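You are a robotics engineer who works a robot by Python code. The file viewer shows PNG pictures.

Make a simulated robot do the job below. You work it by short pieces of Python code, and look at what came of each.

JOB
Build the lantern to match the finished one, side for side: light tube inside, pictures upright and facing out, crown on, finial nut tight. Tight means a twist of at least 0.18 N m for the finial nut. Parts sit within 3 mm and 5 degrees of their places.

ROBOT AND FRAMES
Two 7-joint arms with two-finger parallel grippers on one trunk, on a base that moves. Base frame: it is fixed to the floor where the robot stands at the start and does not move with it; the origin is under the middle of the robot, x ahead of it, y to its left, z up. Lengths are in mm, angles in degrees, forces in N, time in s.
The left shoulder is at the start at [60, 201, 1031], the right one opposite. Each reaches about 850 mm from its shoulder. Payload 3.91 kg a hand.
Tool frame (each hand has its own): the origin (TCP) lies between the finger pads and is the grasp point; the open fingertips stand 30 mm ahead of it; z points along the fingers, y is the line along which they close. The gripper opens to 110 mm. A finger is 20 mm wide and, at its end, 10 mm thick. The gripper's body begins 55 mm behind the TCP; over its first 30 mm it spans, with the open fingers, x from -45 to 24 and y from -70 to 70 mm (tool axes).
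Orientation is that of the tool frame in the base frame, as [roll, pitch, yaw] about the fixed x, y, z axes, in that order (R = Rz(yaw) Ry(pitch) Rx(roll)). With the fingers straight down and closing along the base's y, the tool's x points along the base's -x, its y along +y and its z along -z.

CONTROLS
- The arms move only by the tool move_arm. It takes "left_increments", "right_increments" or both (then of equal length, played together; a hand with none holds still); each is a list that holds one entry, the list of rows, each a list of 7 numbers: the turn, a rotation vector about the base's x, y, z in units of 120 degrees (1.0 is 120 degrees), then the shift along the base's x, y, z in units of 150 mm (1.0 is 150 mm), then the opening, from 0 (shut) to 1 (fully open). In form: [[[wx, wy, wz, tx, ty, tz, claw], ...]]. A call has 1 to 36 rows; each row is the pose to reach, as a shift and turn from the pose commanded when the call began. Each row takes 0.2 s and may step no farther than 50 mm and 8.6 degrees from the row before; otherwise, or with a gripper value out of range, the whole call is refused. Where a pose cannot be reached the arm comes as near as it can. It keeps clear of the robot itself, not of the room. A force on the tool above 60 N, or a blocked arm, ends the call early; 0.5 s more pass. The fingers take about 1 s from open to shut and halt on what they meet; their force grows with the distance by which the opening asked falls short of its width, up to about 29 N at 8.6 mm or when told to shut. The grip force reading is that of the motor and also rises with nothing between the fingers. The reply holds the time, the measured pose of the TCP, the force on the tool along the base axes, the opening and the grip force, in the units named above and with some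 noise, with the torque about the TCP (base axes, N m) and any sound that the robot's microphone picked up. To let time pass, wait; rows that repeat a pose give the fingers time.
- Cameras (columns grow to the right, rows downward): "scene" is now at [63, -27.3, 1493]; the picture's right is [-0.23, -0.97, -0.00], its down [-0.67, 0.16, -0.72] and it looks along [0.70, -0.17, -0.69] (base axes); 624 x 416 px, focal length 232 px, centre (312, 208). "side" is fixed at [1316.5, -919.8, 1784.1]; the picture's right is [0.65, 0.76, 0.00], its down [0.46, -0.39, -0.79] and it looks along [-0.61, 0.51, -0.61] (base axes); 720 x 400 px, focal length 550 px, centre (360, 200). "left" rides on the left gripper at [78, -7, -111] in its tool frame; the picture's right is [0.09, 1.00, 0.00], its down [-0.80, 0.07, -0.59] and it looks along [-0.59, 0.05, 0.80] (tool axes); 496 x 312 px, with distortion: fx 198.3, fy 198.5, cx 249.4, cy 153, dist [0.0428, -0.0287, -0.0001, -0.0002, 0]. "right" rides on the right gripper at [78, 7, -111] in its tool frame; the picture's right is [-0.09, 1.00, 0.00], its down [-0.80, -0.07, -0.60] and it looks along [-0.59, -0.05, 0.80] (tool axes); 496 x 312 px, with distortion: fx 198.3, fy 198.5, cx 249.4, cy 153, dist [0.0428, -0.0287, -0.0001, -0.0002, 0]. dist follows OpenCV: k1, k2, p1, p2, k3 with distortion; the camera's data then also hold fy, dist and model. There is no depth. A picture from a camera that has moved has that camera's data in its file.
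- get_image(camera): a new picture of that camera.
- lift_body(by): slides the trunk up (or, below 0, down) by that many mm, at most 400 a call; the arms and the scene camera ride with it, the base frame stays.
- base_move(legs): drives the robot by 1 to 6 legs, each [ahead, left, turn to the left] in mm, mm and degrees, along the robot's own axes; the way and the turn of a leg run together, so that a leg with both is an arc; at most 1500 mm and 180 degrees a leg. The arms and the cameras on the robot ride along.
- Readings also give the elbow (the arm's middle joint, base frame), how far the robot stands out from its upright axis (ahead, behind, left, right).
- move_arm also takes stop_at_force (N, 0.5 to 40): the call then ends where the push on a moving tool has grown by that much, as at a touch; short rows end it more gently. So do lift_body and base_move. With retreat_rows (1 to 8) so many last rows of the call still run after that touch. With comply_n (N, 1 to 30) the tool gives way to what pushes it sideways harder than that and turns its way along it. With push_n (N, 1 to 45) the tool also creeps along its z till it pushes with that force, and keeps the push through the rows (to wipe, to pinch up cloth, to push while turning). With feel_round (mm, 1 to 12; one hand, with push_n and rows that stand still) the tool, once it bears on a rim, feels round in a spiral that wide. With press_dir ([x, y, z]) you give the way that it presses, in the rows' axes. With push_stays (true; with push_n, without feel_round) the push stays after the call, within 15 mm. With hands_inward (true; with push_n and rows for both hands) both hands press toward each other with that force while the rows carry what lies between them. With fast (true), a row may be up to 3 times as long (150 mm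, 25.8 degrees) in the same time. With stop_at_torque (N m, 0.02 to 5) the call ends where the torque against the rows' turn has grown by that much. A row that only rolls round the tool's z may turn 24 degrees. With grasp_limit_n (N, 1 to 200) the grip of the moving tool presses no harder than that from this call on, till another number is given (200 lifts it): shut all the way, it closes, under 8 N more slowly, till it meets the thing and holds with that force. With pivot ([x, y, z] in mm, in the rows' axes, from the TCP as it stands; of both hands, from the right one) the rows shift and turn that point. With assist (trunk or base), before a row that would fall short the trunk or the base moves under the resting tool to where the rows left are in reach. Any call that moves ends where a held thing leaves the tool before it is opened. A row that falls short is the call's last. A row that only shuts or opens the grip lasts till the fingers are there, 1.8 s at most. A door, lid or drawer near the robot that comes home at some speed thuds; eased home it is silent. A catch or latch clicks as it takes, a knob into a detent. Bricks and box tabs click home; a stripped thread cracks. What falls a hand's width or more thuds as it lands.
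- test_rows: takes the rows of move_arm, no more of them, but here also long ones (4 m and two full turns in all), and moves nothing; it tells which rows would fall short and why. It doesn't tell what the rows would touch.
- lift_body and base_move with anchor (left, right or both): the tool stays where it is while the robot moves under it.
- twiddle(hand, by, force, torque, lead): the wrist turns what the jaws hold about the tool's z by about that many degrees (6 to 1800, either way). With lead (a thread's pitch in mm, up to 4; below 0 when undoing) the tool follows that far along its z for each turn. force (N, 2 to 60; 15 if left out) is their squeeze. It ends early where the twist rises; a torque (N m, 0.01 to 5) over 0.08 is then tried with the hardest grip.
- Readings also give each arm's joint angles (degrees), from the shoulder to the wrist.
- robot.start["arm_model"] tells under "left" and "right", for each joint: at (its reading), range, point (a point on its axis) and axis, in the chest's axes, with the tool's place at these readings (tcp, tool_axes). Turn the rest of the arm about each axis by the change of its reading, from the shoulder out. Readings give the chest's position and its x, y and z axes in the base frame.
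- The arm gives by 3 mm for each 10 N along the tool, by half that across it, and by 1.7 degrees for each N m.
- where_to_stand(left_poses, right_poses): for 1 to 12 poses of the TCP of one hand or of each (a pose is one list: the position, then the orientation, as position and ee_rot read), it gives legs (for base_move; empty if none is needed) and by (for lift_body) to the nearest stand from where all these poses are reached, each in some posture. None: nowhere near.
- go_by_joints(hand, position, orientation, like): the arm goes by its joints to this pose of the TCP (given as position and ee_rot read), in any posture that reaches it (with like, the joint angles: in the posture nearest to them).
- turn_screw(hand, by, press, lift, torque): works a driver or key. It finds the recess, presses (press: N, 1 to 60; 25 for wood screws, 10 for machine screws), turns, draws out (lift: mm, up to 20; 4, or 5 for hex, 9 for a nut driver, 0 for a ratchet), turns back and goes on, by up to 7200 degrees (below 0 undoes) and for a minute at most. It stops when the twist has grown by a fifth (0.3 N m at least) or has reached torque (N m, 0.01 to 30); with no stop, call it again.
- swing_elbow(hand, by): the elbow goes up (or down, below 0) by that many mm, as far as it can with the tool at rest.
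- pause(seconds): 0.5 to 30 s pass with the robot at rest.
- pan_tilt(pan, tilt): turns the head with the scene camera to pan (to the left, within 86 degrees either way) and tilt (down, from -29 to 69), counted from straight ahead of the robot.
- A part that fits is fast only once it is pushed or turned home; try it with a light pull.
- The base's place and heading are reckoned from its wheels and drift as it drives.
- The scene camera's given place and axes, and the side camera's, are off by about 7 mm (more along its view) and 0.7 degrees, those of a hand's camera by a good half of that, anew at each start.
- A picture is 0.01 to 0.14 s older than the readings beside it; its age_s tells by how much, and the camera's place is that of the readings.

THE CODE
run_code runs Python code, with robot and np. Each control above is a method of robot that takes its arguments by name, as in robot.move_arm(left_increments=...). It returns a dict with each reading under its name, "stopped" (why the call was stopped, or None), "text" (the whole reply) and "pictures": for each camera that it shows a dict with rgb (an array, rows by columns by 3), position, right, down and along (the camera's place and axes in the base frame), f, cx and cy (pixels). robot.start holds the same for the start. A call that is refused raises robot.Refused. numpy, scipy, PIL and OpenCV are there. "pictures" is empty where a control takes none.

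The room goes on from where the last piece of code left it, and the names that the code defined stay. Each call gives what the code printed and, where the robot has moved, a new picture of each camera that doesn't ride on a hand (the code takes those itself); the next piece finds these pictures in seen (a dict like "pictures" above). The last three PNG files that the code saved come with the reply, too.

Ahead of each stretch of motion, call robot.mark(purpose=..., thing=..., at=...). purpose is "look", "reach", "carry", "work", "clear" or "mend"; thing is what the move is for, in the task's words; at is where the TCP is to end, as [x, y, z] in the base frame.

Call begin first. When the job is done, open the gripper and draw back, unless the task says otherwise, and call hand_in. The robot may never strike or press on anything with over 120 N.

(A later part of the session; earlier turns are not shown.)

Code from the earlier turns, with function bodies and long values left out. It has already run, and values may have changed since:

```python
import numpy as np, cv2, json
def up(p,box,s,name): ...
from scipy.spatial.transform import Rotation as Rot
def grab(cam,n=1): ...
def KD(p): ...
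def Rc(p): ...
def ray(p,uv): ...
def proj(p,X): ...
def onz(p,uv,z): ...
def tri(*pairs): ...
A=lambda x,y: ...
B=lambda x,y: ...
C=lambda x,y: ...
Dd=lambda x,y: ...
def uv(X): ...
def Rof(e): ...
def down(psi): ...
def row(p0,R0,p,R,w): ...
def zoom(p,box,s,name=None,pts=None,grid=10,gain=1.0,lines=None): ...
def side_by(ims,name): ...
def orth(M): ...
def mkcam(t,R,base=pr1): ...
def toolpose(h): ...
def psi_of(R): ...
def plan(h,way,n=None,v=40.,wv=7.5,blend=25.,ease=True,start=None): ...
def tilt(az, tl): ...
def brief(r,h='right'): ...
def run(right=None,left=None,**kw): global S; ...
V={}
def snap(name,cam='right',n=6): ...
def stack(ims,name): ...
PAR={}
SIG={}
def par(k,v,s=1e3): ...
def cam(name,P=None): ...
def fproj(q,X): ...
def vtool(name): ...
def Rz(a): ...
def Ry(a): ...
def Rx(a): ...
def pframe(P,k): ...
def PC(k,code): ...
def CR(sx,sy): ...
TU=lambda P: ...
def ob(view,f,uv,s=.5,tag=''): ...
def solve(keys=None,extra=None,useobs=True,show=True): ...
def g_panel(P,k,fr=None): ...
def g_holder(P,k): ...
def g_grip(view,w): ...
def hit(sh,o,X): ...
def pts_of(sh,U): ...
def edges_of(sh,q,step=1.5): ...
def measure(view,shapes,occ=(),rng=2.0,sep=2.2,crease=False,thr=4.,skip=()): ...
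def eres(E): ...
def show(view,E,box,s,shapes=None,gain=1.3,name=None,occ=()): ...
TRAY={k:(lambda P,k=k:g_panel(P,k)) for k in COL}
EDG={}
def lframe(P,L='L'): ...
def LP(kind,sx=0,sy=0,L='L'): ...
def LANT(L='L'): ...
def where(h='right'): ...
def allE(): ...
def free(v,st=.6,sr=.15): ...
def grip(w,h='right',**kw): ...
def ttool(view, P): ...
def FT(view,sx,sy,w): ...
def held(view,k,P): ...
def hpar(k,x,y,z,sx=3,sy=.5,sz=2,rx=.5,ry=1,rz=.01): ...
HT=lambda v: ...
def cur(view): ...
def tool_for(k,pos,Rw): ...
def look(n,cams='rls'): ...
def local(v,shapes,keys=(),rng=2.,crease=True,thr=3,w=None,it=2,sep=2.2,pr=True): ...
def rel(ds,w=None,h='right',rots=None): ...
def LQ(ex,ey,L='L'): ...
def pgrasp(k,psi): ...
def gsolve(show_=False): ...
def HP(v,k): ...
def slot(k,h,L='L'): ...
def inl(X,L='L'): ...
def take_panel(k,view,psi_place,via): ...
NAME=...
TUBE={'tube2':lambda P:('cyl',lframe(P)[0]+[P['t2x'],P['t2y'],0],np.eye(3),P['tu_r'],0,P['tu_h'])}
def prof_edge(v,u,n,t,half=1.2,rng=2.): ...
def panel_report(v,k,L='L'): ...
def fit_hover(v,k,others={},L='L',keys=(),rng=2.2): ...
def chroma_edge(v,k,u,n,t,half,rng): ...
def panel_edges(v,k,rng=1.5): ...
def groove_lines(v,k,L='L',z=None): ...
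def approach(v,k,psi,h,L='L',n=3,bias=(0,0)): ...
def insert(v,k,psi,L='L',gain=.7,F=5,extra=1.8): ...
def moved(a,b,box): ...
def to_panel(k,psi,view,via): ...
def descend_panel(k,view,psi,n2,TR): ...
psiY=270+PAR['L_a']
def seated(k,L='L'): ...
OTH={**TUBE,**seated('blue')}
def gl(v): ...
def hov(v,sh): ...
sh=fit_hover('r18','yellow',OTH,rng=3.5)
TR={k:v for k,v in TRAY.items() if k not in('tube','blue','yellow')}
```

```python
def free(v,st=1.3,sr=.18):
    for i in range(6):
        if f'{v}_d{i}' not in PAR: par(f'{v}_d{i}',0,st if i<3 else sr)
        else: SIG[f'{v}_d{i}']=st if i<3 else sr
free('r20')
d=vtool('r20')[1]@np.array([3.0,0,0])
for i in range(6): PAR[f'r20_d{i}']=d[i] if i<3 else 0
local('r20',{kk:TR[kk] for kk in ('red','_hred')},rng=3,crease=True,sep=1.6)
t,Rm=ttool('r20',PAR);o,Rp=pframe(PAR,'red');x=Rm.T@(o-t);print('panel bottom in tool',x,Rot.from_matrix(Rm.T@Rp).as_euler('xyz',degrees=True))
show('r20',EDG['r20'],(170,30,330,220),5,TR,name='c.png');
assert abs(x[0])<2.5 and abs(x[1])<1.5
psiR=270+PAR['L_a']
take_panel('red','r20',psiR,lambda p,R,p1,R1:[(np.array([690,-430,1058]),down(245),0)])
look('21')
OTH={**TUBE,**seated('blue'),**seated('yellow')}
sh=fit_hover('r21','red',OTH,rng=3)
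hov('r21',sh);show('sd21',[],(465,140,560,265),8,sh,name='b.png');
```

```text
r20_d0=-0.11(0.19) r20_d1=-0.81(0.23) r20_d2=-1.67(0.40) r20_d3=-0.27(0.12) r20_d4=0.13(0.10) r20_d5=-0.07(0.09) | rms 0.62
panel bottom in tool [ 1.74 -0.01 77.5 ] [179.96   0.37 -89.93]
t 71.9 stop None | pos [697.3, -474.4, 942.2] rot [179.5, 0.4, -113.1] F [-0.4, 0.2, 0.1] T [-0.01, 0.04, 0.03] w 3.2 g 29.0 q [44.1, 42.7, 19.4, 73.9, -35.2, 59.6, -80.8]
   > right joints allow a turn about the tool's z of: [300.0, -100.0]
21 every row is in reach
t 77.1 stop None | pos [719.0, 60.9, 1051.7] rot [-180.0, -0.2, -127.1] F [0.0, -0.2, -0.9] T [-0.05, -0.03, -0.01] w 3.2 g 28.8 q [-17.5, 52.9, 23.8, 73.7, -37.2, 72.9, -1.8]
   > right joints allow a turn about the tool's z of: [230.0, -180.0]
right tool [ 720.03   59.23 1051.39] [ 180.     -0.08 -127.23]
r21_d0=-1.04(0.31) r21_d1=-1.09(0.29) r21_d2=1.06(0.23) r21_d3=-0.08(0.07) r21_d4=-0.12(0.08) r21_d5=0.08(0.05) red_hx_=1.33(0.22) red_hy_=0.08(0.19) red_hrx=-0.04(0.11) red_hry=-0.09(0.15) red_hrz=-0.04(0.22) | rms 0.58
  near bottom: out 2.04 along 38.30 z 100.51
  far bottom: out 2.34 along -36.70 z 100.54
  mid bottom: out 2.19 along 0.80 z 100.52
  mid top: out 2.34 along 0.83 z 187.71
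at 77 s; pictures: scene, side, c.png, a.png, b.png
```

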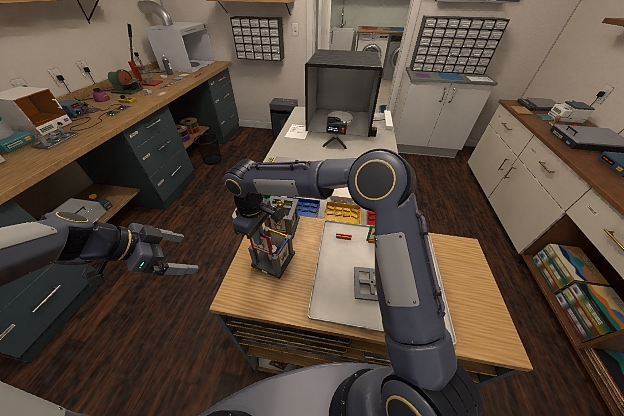

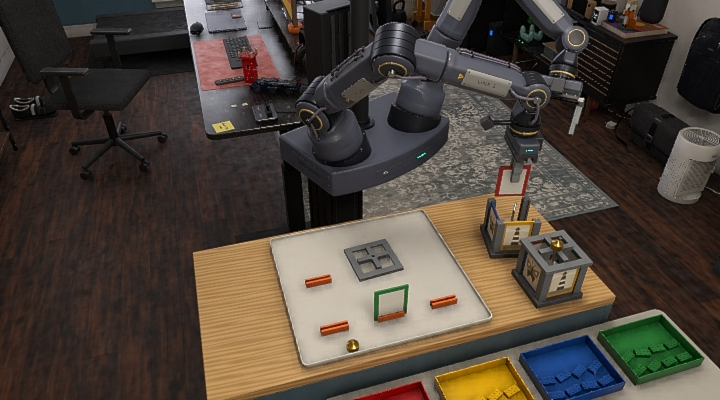

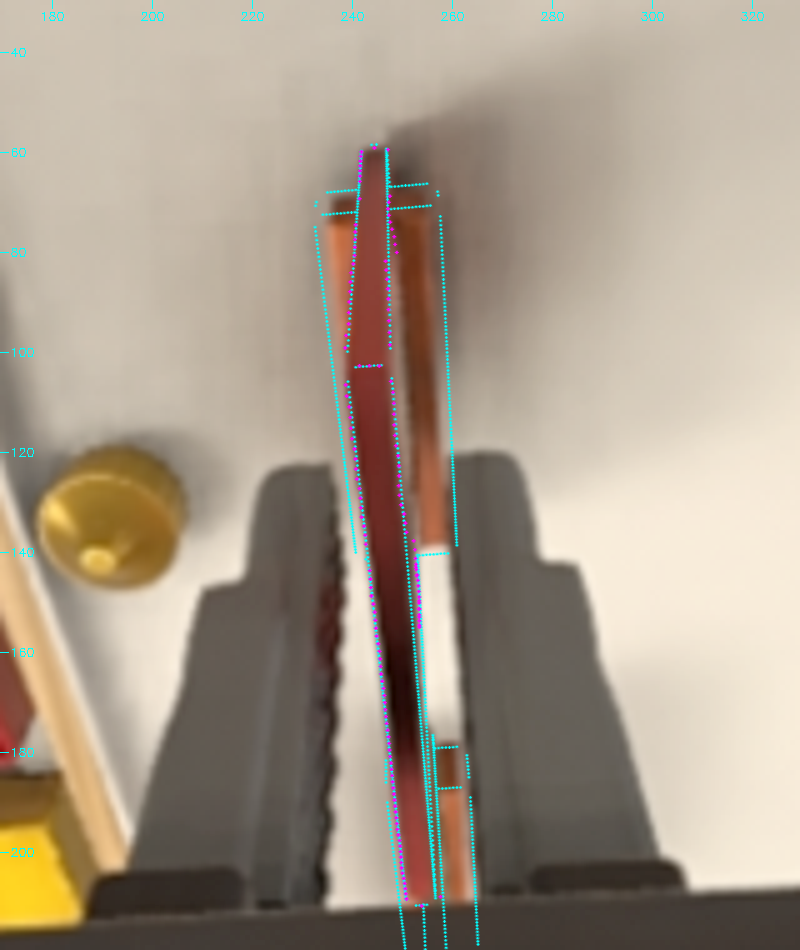

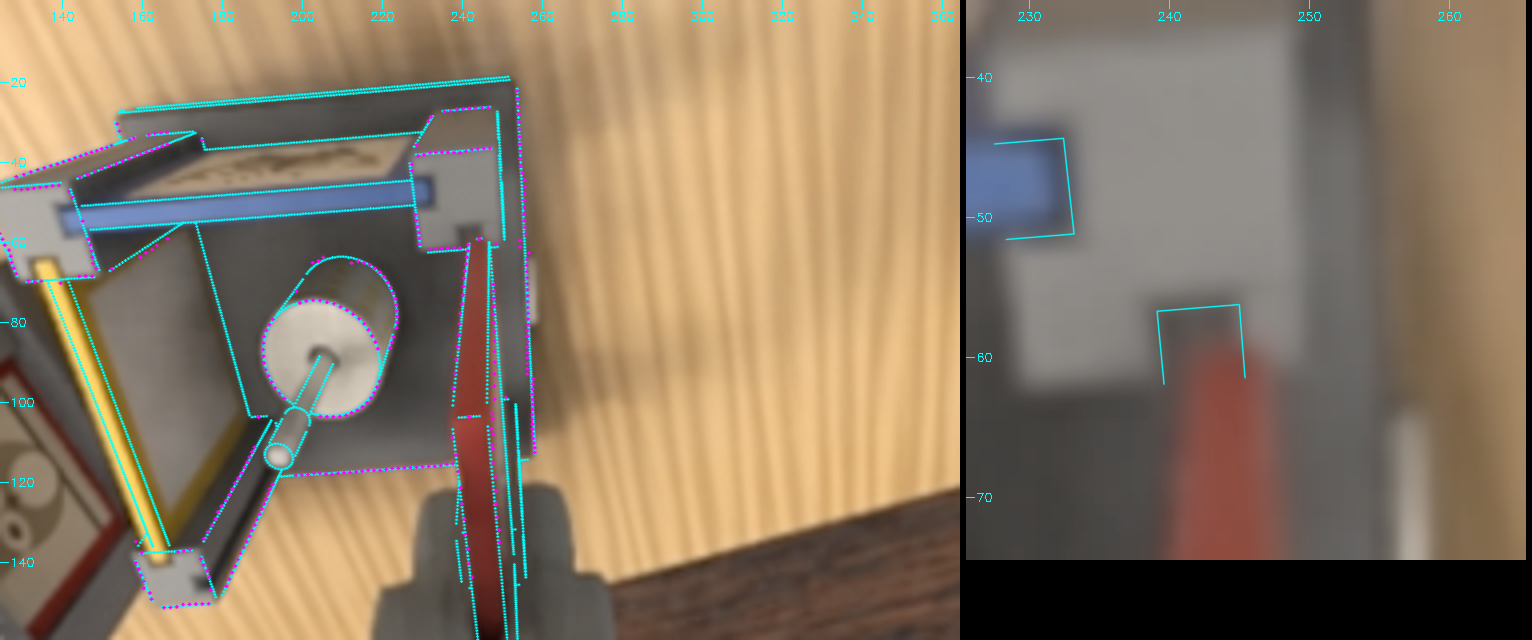

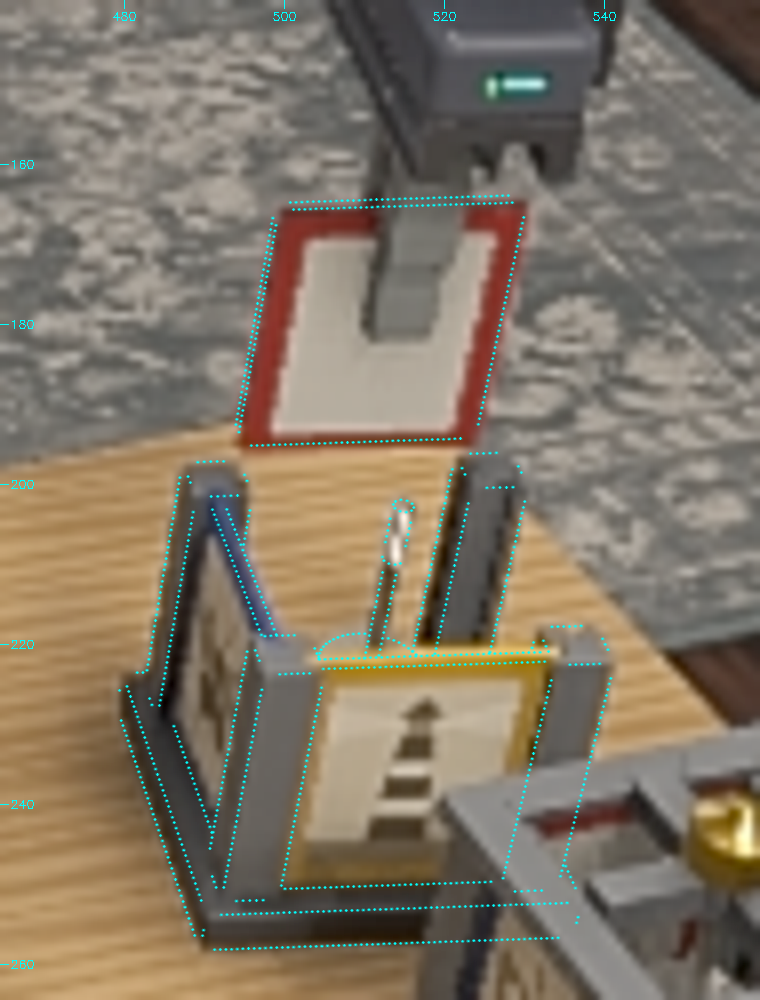

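```python
approach('r21','red',psiR,PAR['lh']+3.5,bias=(.2,0))
look('22')
sh=fit_hover('r22','red',OTH,rng=3)
hov('r22',sh)
```

```text
t 78.1 stop None | pos [721.4, 60.4, 1045.1] rot [179.9, -0.2, -127.6] F [0.1, 0.1, 0.5] T [0.04, 0.05, 0.01] w 3.2 g 29.0 q [-17.3, 53.8, 23.4, 73.3, -37.3, 72.3, -1.7]
   > right joints allow a turn about the tool's z of: [230.0, -180.0]
right tool [ 723.16   59.24 1043.36] [ 179.92   -0.25 -127.58]
r22_d0=-1.51(0.26) r22_d1=-1.30(0.25) r22_d2=1.20(0.20) r22_d3=-0.11(0.06) r22_d4=-0.27(0.07) r22_d5=0.05(0.05) red_hx_=1.42(0.22) red_hy_=0.13(0.19) red_hrx=-0.04(0.11) red_hry=-0.05(0.14) red_hrz=-0.03(0.22) | rms 0.59
  near bottom: out -0.30 along 36.94 z 92.78
  far bottom: out -0.50 along -38.06 z 92.63
  mid bottom: out -0.40 along -0.56 z 92.71
  mid top: out -0.15 along -0.73 z 179.90
at 78 s; pictures: scene, side, a.png
```

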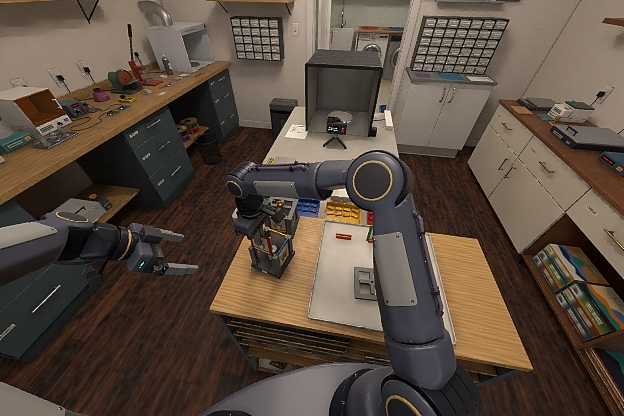

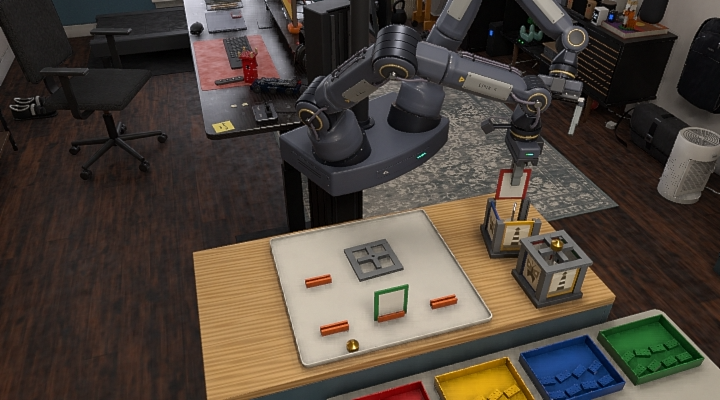

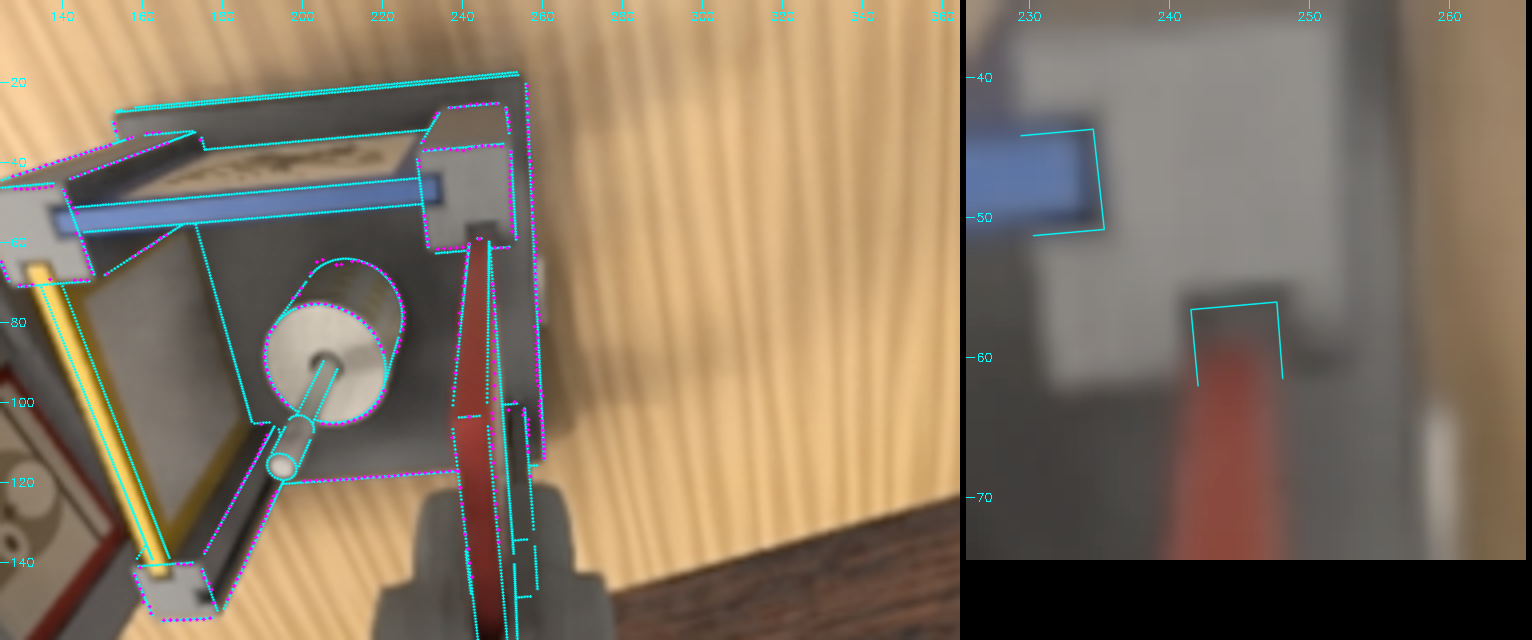

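```python
insert('r22','red',psiR,gain=.9)
look('23')
sh=fit_hover('r23','red',OTH,rng=4)
show('r23',EDG['r23'],(80,0,330,220),5,sh,name='a.png');side_by([zoom(V['sd23'],(474,190,550,265),9,gain=1.5),zoom(V['l23'],(195,35,285,130),7,gain=1.5)],'b.png')
print('frame shift px',moved('l9','l23',(240,35,280,60)),'table edge',moved('l9','l23',(290,5,350,100)),moved('sd9','sd23',(484,252,512,262)))
```

```text
corr [-0.52 -0.41  0.  ] [0.17 0.06 0.14] h 92.70840632075863
t 83.2 stop stopped in row 12 (right hand): the force on the tool changed by as much as was asked; the commanded pose now lies on the row's line, as far along as the tool got | pos [720.1, 58.9, 957.0] rot [-180.0, -0.1, -127.6] F [0.3, 0.9, -0.9] T [0.0, 0.0, 0.02] w 3.2 g 29.5 q [-15.2, 60.8, 20.8, 77.6, -41.8, 61.4, 1.4]
   > right joints allow a turn about the tool's z of: [230.0, -180.0]
   > stopped in row 12 (right hand): the force on the tool changed by as much as was asked; the commanded pose now lies on the row's line, as far along as the tool got
right tool [720.73  59.43 957.23] [ 179.96   -0.2  -127.73]
r23_d0=0.17(0.13) r23_d1=1.06(0.13) r23_d2=-1.14(0.11) r23_d3=-1.23(0.05) r23_d4=-0.19(0.06) r23_d5=-0.11(0.04) red_hx_=1.51(0.61) red_hy_=-0.13(0.31) red_hrx=0.18(0.22) red_hry=0.23(0.34) | rms 1.02
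  near bottom: out -0.46 along 38.50 z 3.83
  far bottom: out -1.17 along -36.48 z 2.16
  mid bottom: out -0.82 along 1.01 z 3.00
  mid top: out 0.76 along -0.95 z 90.15
frame shift px [-0.63 -0.09] table edge [-0.3   0.21] [ 0.02 -0.15]
at 83 s; pictures: scene, side, a.png, b.png
```

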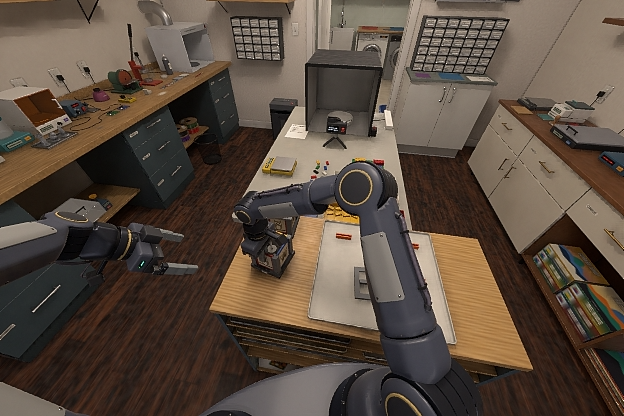

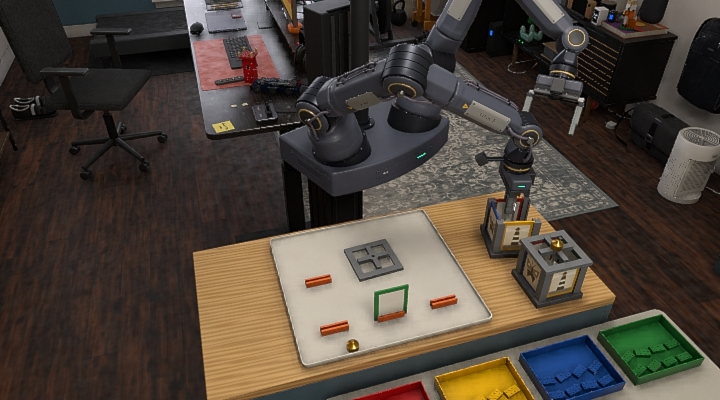

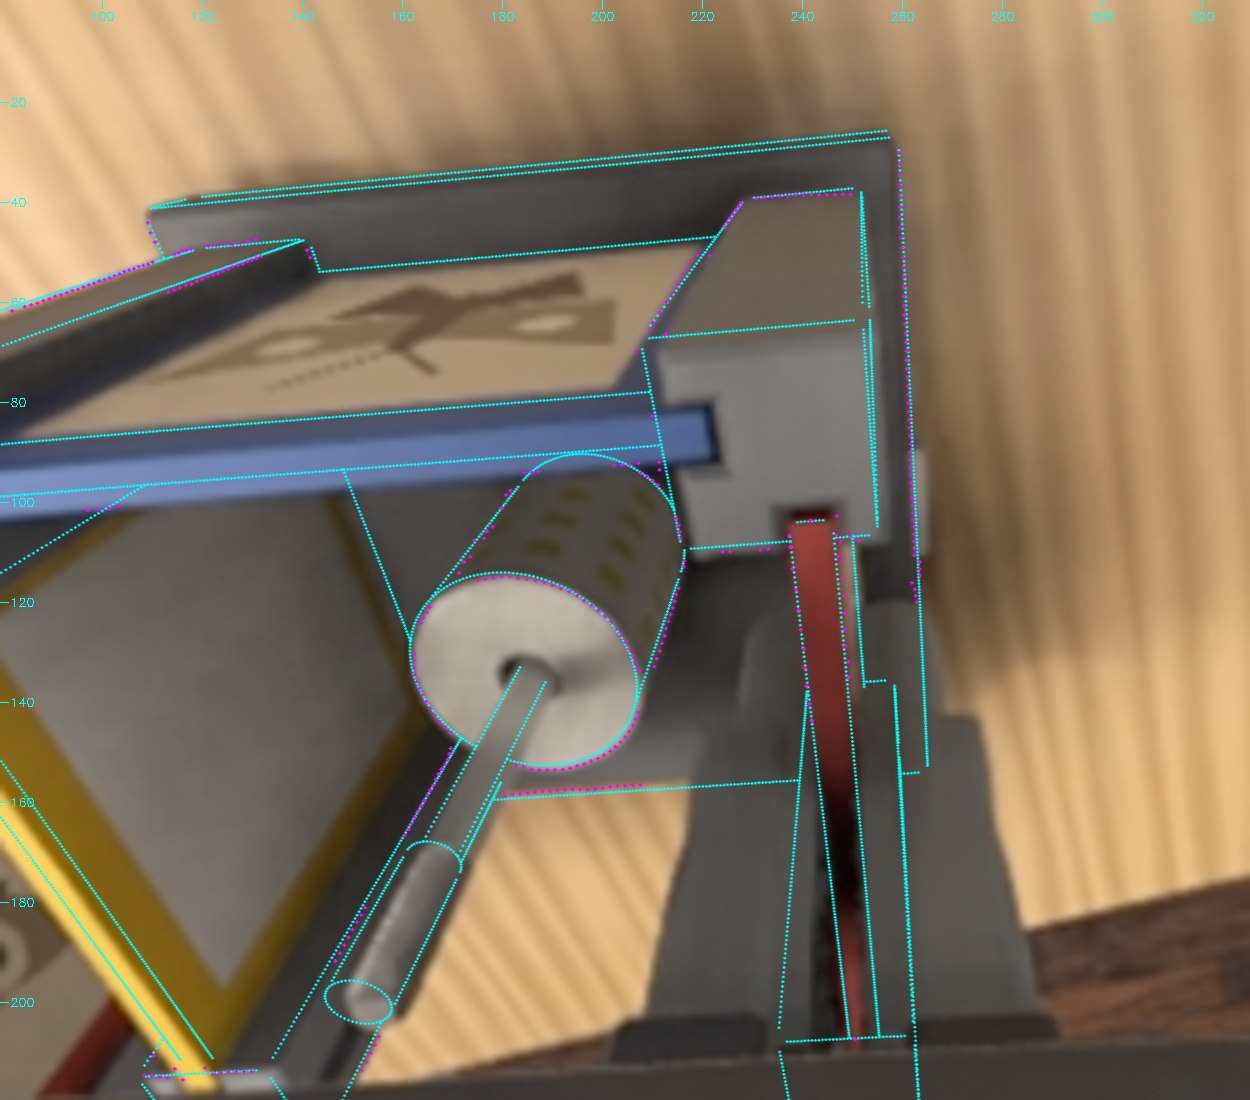

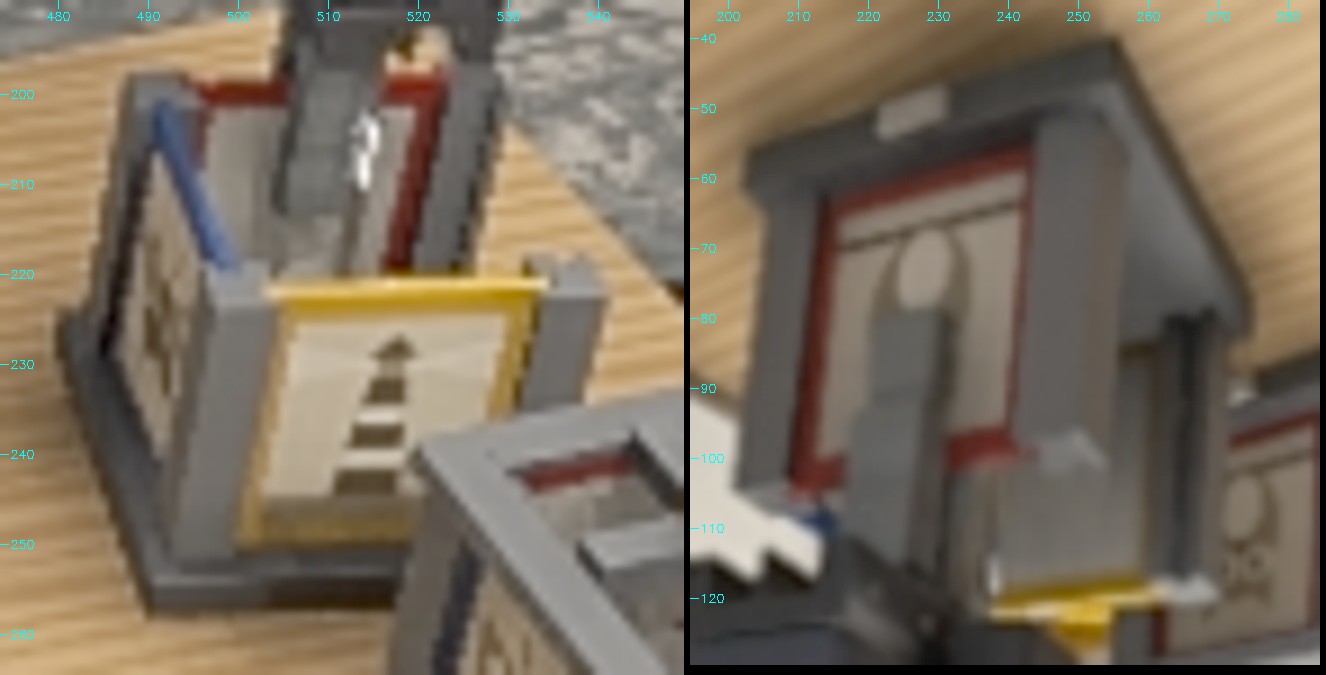

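```python
for i in range(6): PAR[f'r23_d{i}']=PAR[f'r22_d{i}']*.5
LAST=NAME['red']
to_panel('green',PAR['green_a']+270,'r23',lambda p,R,g,Rg:[(p+[0,-45,98],down(235),16),(g+[-2,60,88],down(245),20)])
look('24')
TR={k:v for k,v in TRAY.items() if k not in('tube','blue','yellow','red')}
local('r24',TR,rng=3,crease=False)
show('r24',EDG['r24'],(100,0,496,220),3,TR,name='a.png');
side_by([zoom(V['sd24'],(474,190,550,265),9,gain=1.5),zoom(V['l24'],(195,35,285,130),7,gain=1.5)],'b.png')
```

```text
t 84.0 stop None | pos [721.1, 58.9, 956.9] rot [180.0, -0.3, -127.2] F [-0.2, -0.3, -0.1] T [-0.01, 0.01, 0.01] w 13.3 g 0.0 q [-15.2, 60.9, 20.9, 77.4, -41.8, 61.7, 0.8]
   > right joints allow a turn about the tool's z of: [230.0, -180.0]
15 every row is in reach
t 88.2 stop None | pos [746.7, -365.1, 992.9] rot [179.8, 0.4, -112.5] F [0.2, 0.4, 0.2] T [-0.02, -0.01, 0.02] w 20.4 g 0.0 q [31.7, 41.3, 23.3, 75.9, -38.1, 65.3, -65.3]
   > right joints allow a turn about the tool's z of: [290.0, -120.0]
right tool [ 747.98 -363.32  992.32] [ 179.82    0.4  -112.62]
r24_d0=0.01(0.49) r24_d1=-2.36(0.55) r24_d2=-0.91(0.53) r24_d3=-0.09(0.12) r24_d4=0.08(0.11) r24_d5=0.05(0.10) | rms 0.28
at 88 s; pictures: scene, side, a.png, b.png
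```

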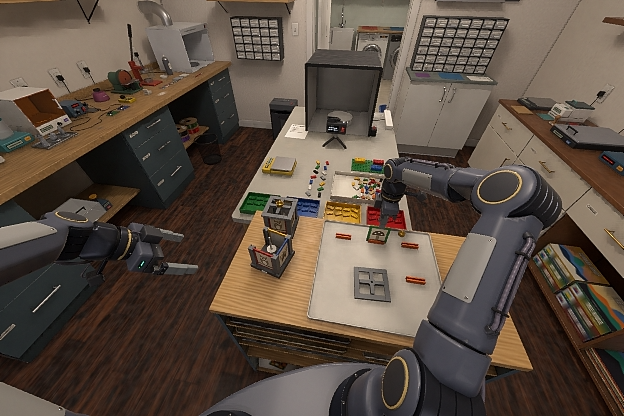

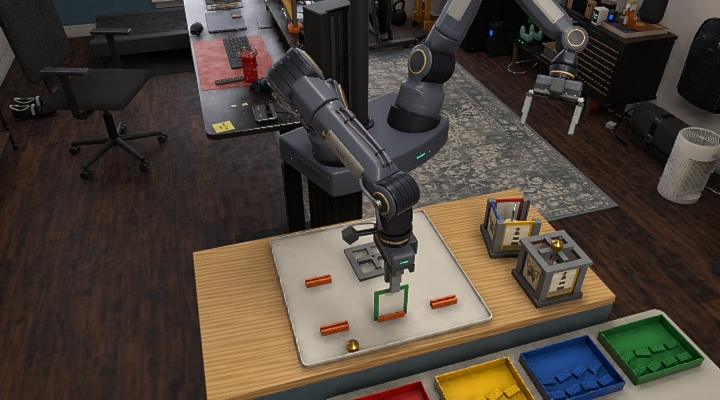

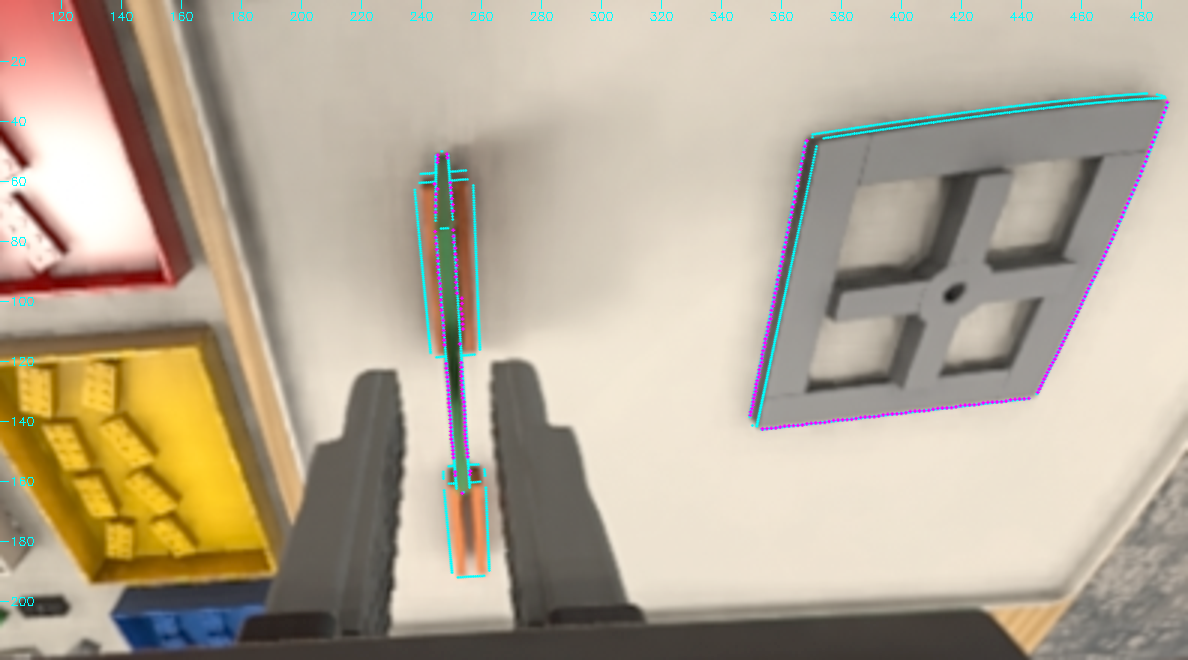

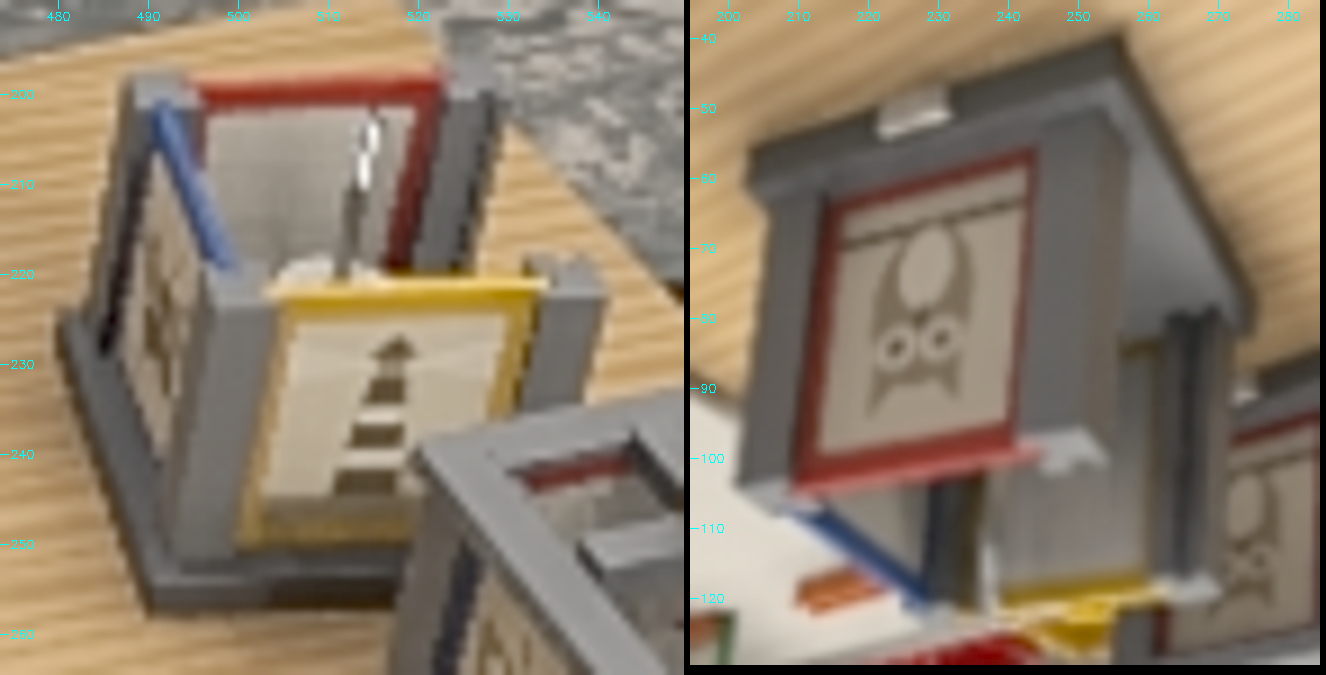

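```python
def init_view(v,p_exp,f=.7):
    t,_=vtool(v);d=(np.array(p_exp)-t)*f
    for i in range(3): PAR[f'{v}_d{i}']=d[i]
k='green';g,Rg=pgrasp(k,PAR['green_a']+270);p,R=cur('r24');g=g-Rg.apply([0,-.3,0]);print(g,p)
robot.mark(purpose='reach',thing=NAME[k],at=list(g))
run(right=plan('right',[(g+[0,0,38],Rg,18),(g,Rg,14)],v=18,blend=8,start=(p,R)));where()
look('25','r');init_view('r25',g)
local('r25',{kk:TR[kk] for kk in (k,'_h'+k,'crown')},rng=3,crease=True,sep=1.6)
t,Rm=ttool('r25',PAR);o,Rp=pframe(PAR,k);x=Rm.T@(o-t);print('panel bottom in tool',x,Rot.from_matrix(Rm.T@Rp).as_euler('xyz',degrees=True))
show('r25',EDG['r25'],(170,0,496,220),4,TR,name='a.png');
```

```text
[ 746.08 -363.38  941.15] [ 747.77 -365.82  991.25]
t 89.8 stop None | pos [744.7, -359.9, 941.1] rot [-180.0, 0.1, -113.0] F [0.2, 1.0, 0.8] T [-0.01, 0.01, -0.04] w 18.2 g 0.0 q [31.8, 45.5, 20.9, 78.0, -40.6, 58.7, -62.9]
   > right joints allow a turn about the tool's z of: [290.0, -120.0]
right tool [ 745.87 -361.17  940.86] [-179.79   -0.05 -112.88]
r25_d0=0.45(0.22) r25_d1=-1.47(0.16) r25_d2=-0.15(0.31) r25_d3=0.01(0.08) r25_d4=-0.10(0.09) r25_d5=0.13(0.05) | rms 0.52
panel bottom in tool [ 0.89 -0.29 78.84] [179.99  -0.06 -89.78]
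at 90 s; pictures: scene, side, a.png
```

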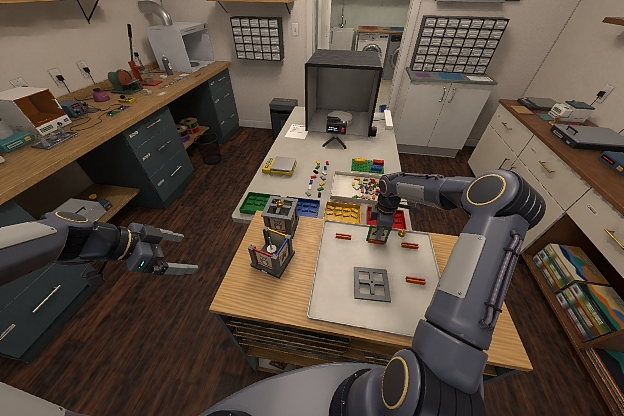

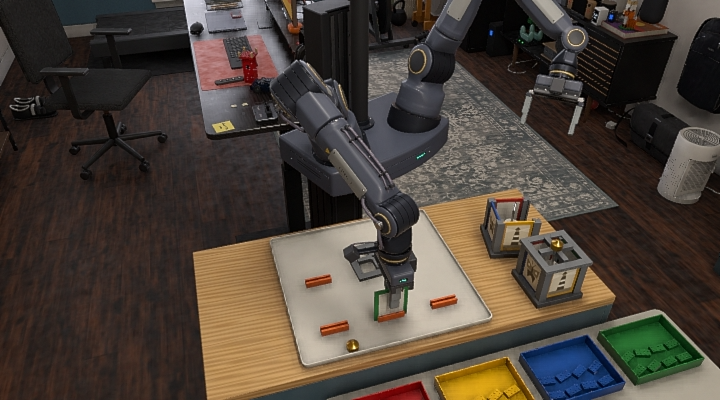

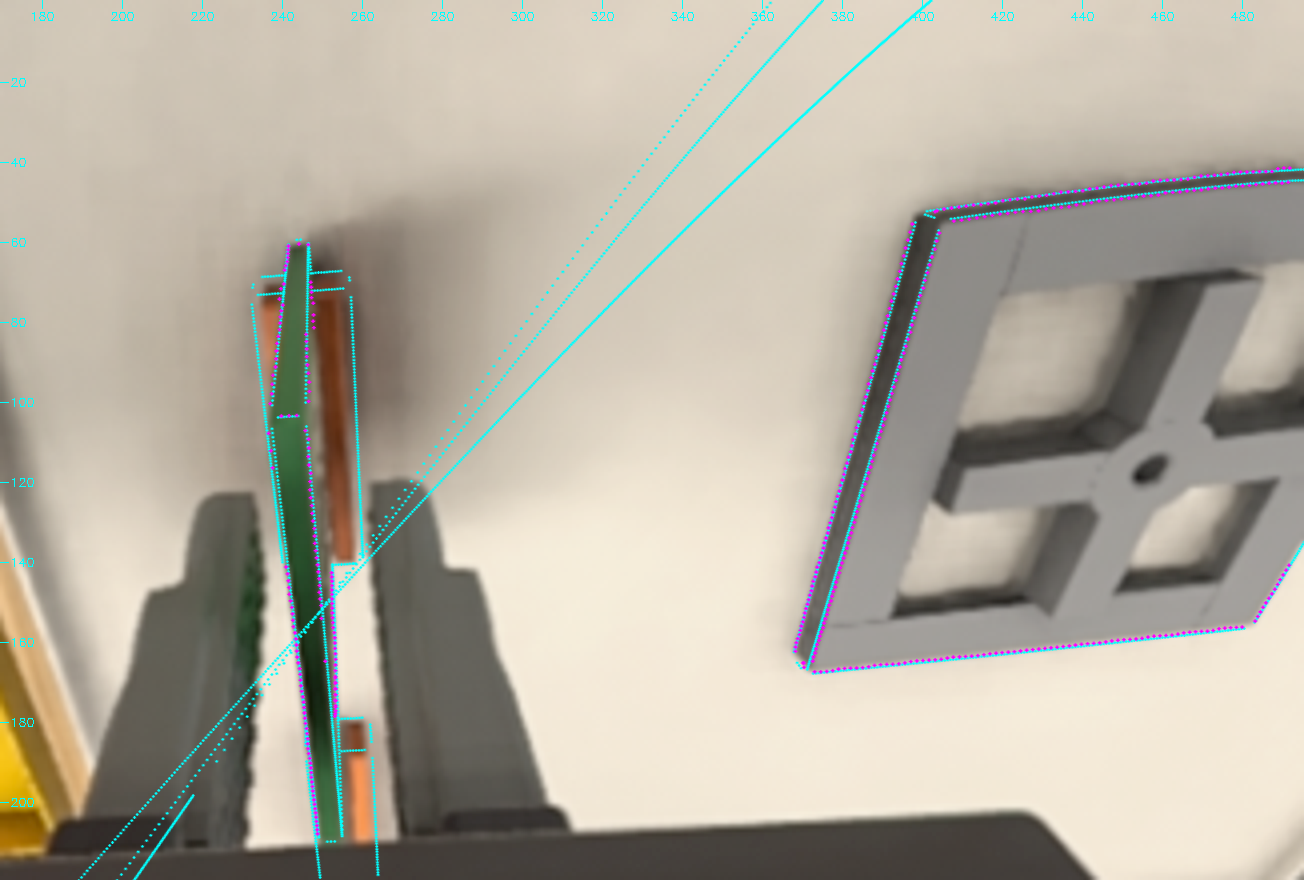

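```python
psiG=180+PAR['L_a']
take_panel('green','r25',psiG,lambda p,R,p1,R1:[(np.array([750,-310,1062]),down(236),0),(np.array([765,-70,1088]),down(172),0),(p1+[0,-8,34],R1,0)])
look('26')
OTH={**TUBE,**seated('blue'),**seated('yellow'),**seated('red')}
sh=fit_hover('r26','green',OTH,rng=3)
hov('r26',sh);side_by([show('sd26',[],(465,140,560,265),7,sh),zoom(V['l26'],(195,35,305,185),6,gain=1.5)],'b.png');
```

```text
t 90.8 stop None | pos [744.9, -360.2, 941.4] rot [179.9, 0.1, -113.0] F [0.2, 0.4, -0.7] T [-0.01, 0.01, -0.03] w 3.1 g 28.7 q [31.8, 45.6, 20.9, 77.8, -40.5, 59.0, -63.0]
   > right joints allow a turn about the tool's z of: [290.0, -120.0]
22 every row is in reach
t 96.4 stop None | pos [784.1, 67.5, 1053.2] rot [179.9, -0.2, 142.7] F [0.1, -0.5, 0.5] T [0.03, 0.01, 0.0] w 3.1 g 29.1 q [-25.0, 60.8, 7.3, 54.0, -24.3, 76.7, 74.4]
   > right joints allow a turn about the tool's z of: [120.0, -260.0]
right tool [ 783.68   67.55 1051.78] [179.9   -0.08 142.69]
r26_d0=0.47(0.28) r26_d1=-0.34(0.30) r26_d2=1.00(0.22) r26_d3=0.20(0.08) r26_d4=0.06(0.07) r26_d5=0.19(0.05) green_hx_=-0.05(0.22) green_hy_=-0.61(0.19) green_hrx=0.12(0.11) green_hry=-0.13(0.15) green_hrz=0.12(0.22) | rms 0.66
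  near bottom: out 2.50 along 39.22 z 99.00
  far bottom: out 2.64 along -35.78 z 98.85
  mid bottom: out 2.57 along 1.72 z 98.93
  mid top: out 2.41 along 1.54 z 186.12
at 96 s; pictures: scene, side, a.png, b.png
```

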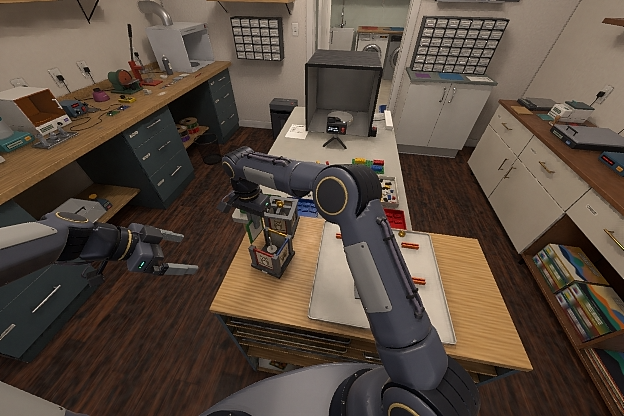

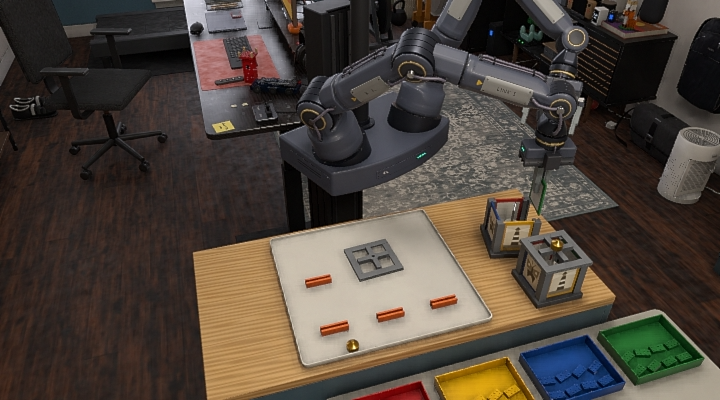

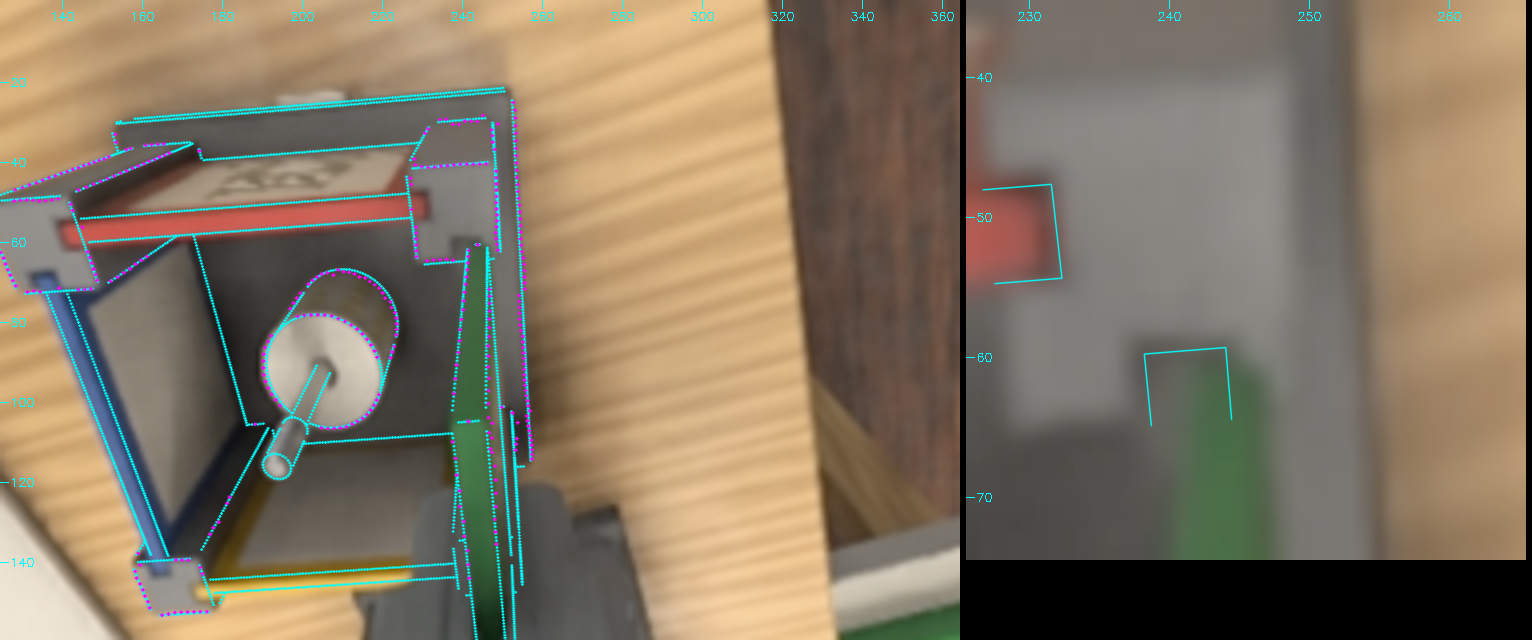

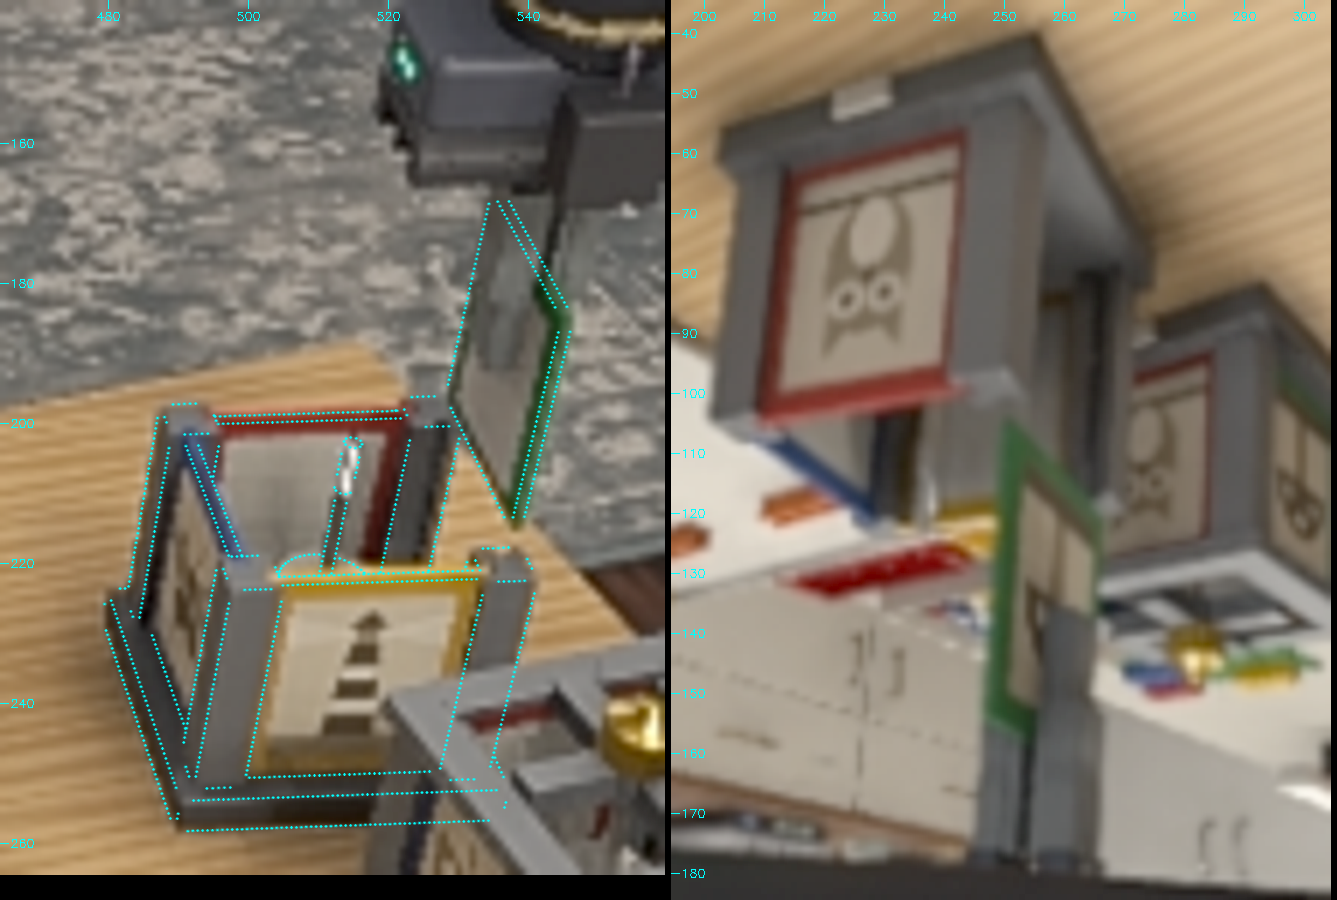

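```python
approach('r26','green',psiG,PAR['lh']+3.5,bias=(0,0))
look('27')
sh=fit_hover('r27','green',OTH,rng=3)
hov('r27',sh)
```

```text
t 97.2 stop None | pos [782.2, 64.4, 1047.1] rot [-179.6, 0.1, 142.8] F [-0.2, 0.6, 0.2] T [0.0, -0.05, 0.01] w 3.1 g 29.2 q [-24.9, 60.9, 7.0, 54.8, -24.5, 76.3, 74.4]
   > right joints allow a turn about the tool's z of: [120.0, -260.0]
right tool [ 782.49   63.05 1047.55] [-179.44    0.06  142.78]
r27_d0=1.01(0.26) r27_d1=0.82(0.28) r27_d2=0.28(0.21) r27_d3=0.26(0.08) r27_d4=0.08(0.07) r27_d5=0.02(0.05) green_hx_=-0.06(0.22) green_hy_=-0.65(0.19) green_hrx=0.14(0.11) green_hry=-0.08(0.15) green_hrz=0.15(0.22) | rms 0.65
  near bottom: out -1.54 along 37.68 z 93.97
  far bottom: out -1.54 along -37.32 z 93.87
  mid bottom: out -1.54 along 0.18 z 93.92
  mid top: out -0.72 along 0.07 z 181.11
at 97 s; pictures: scene, side, a.png
```

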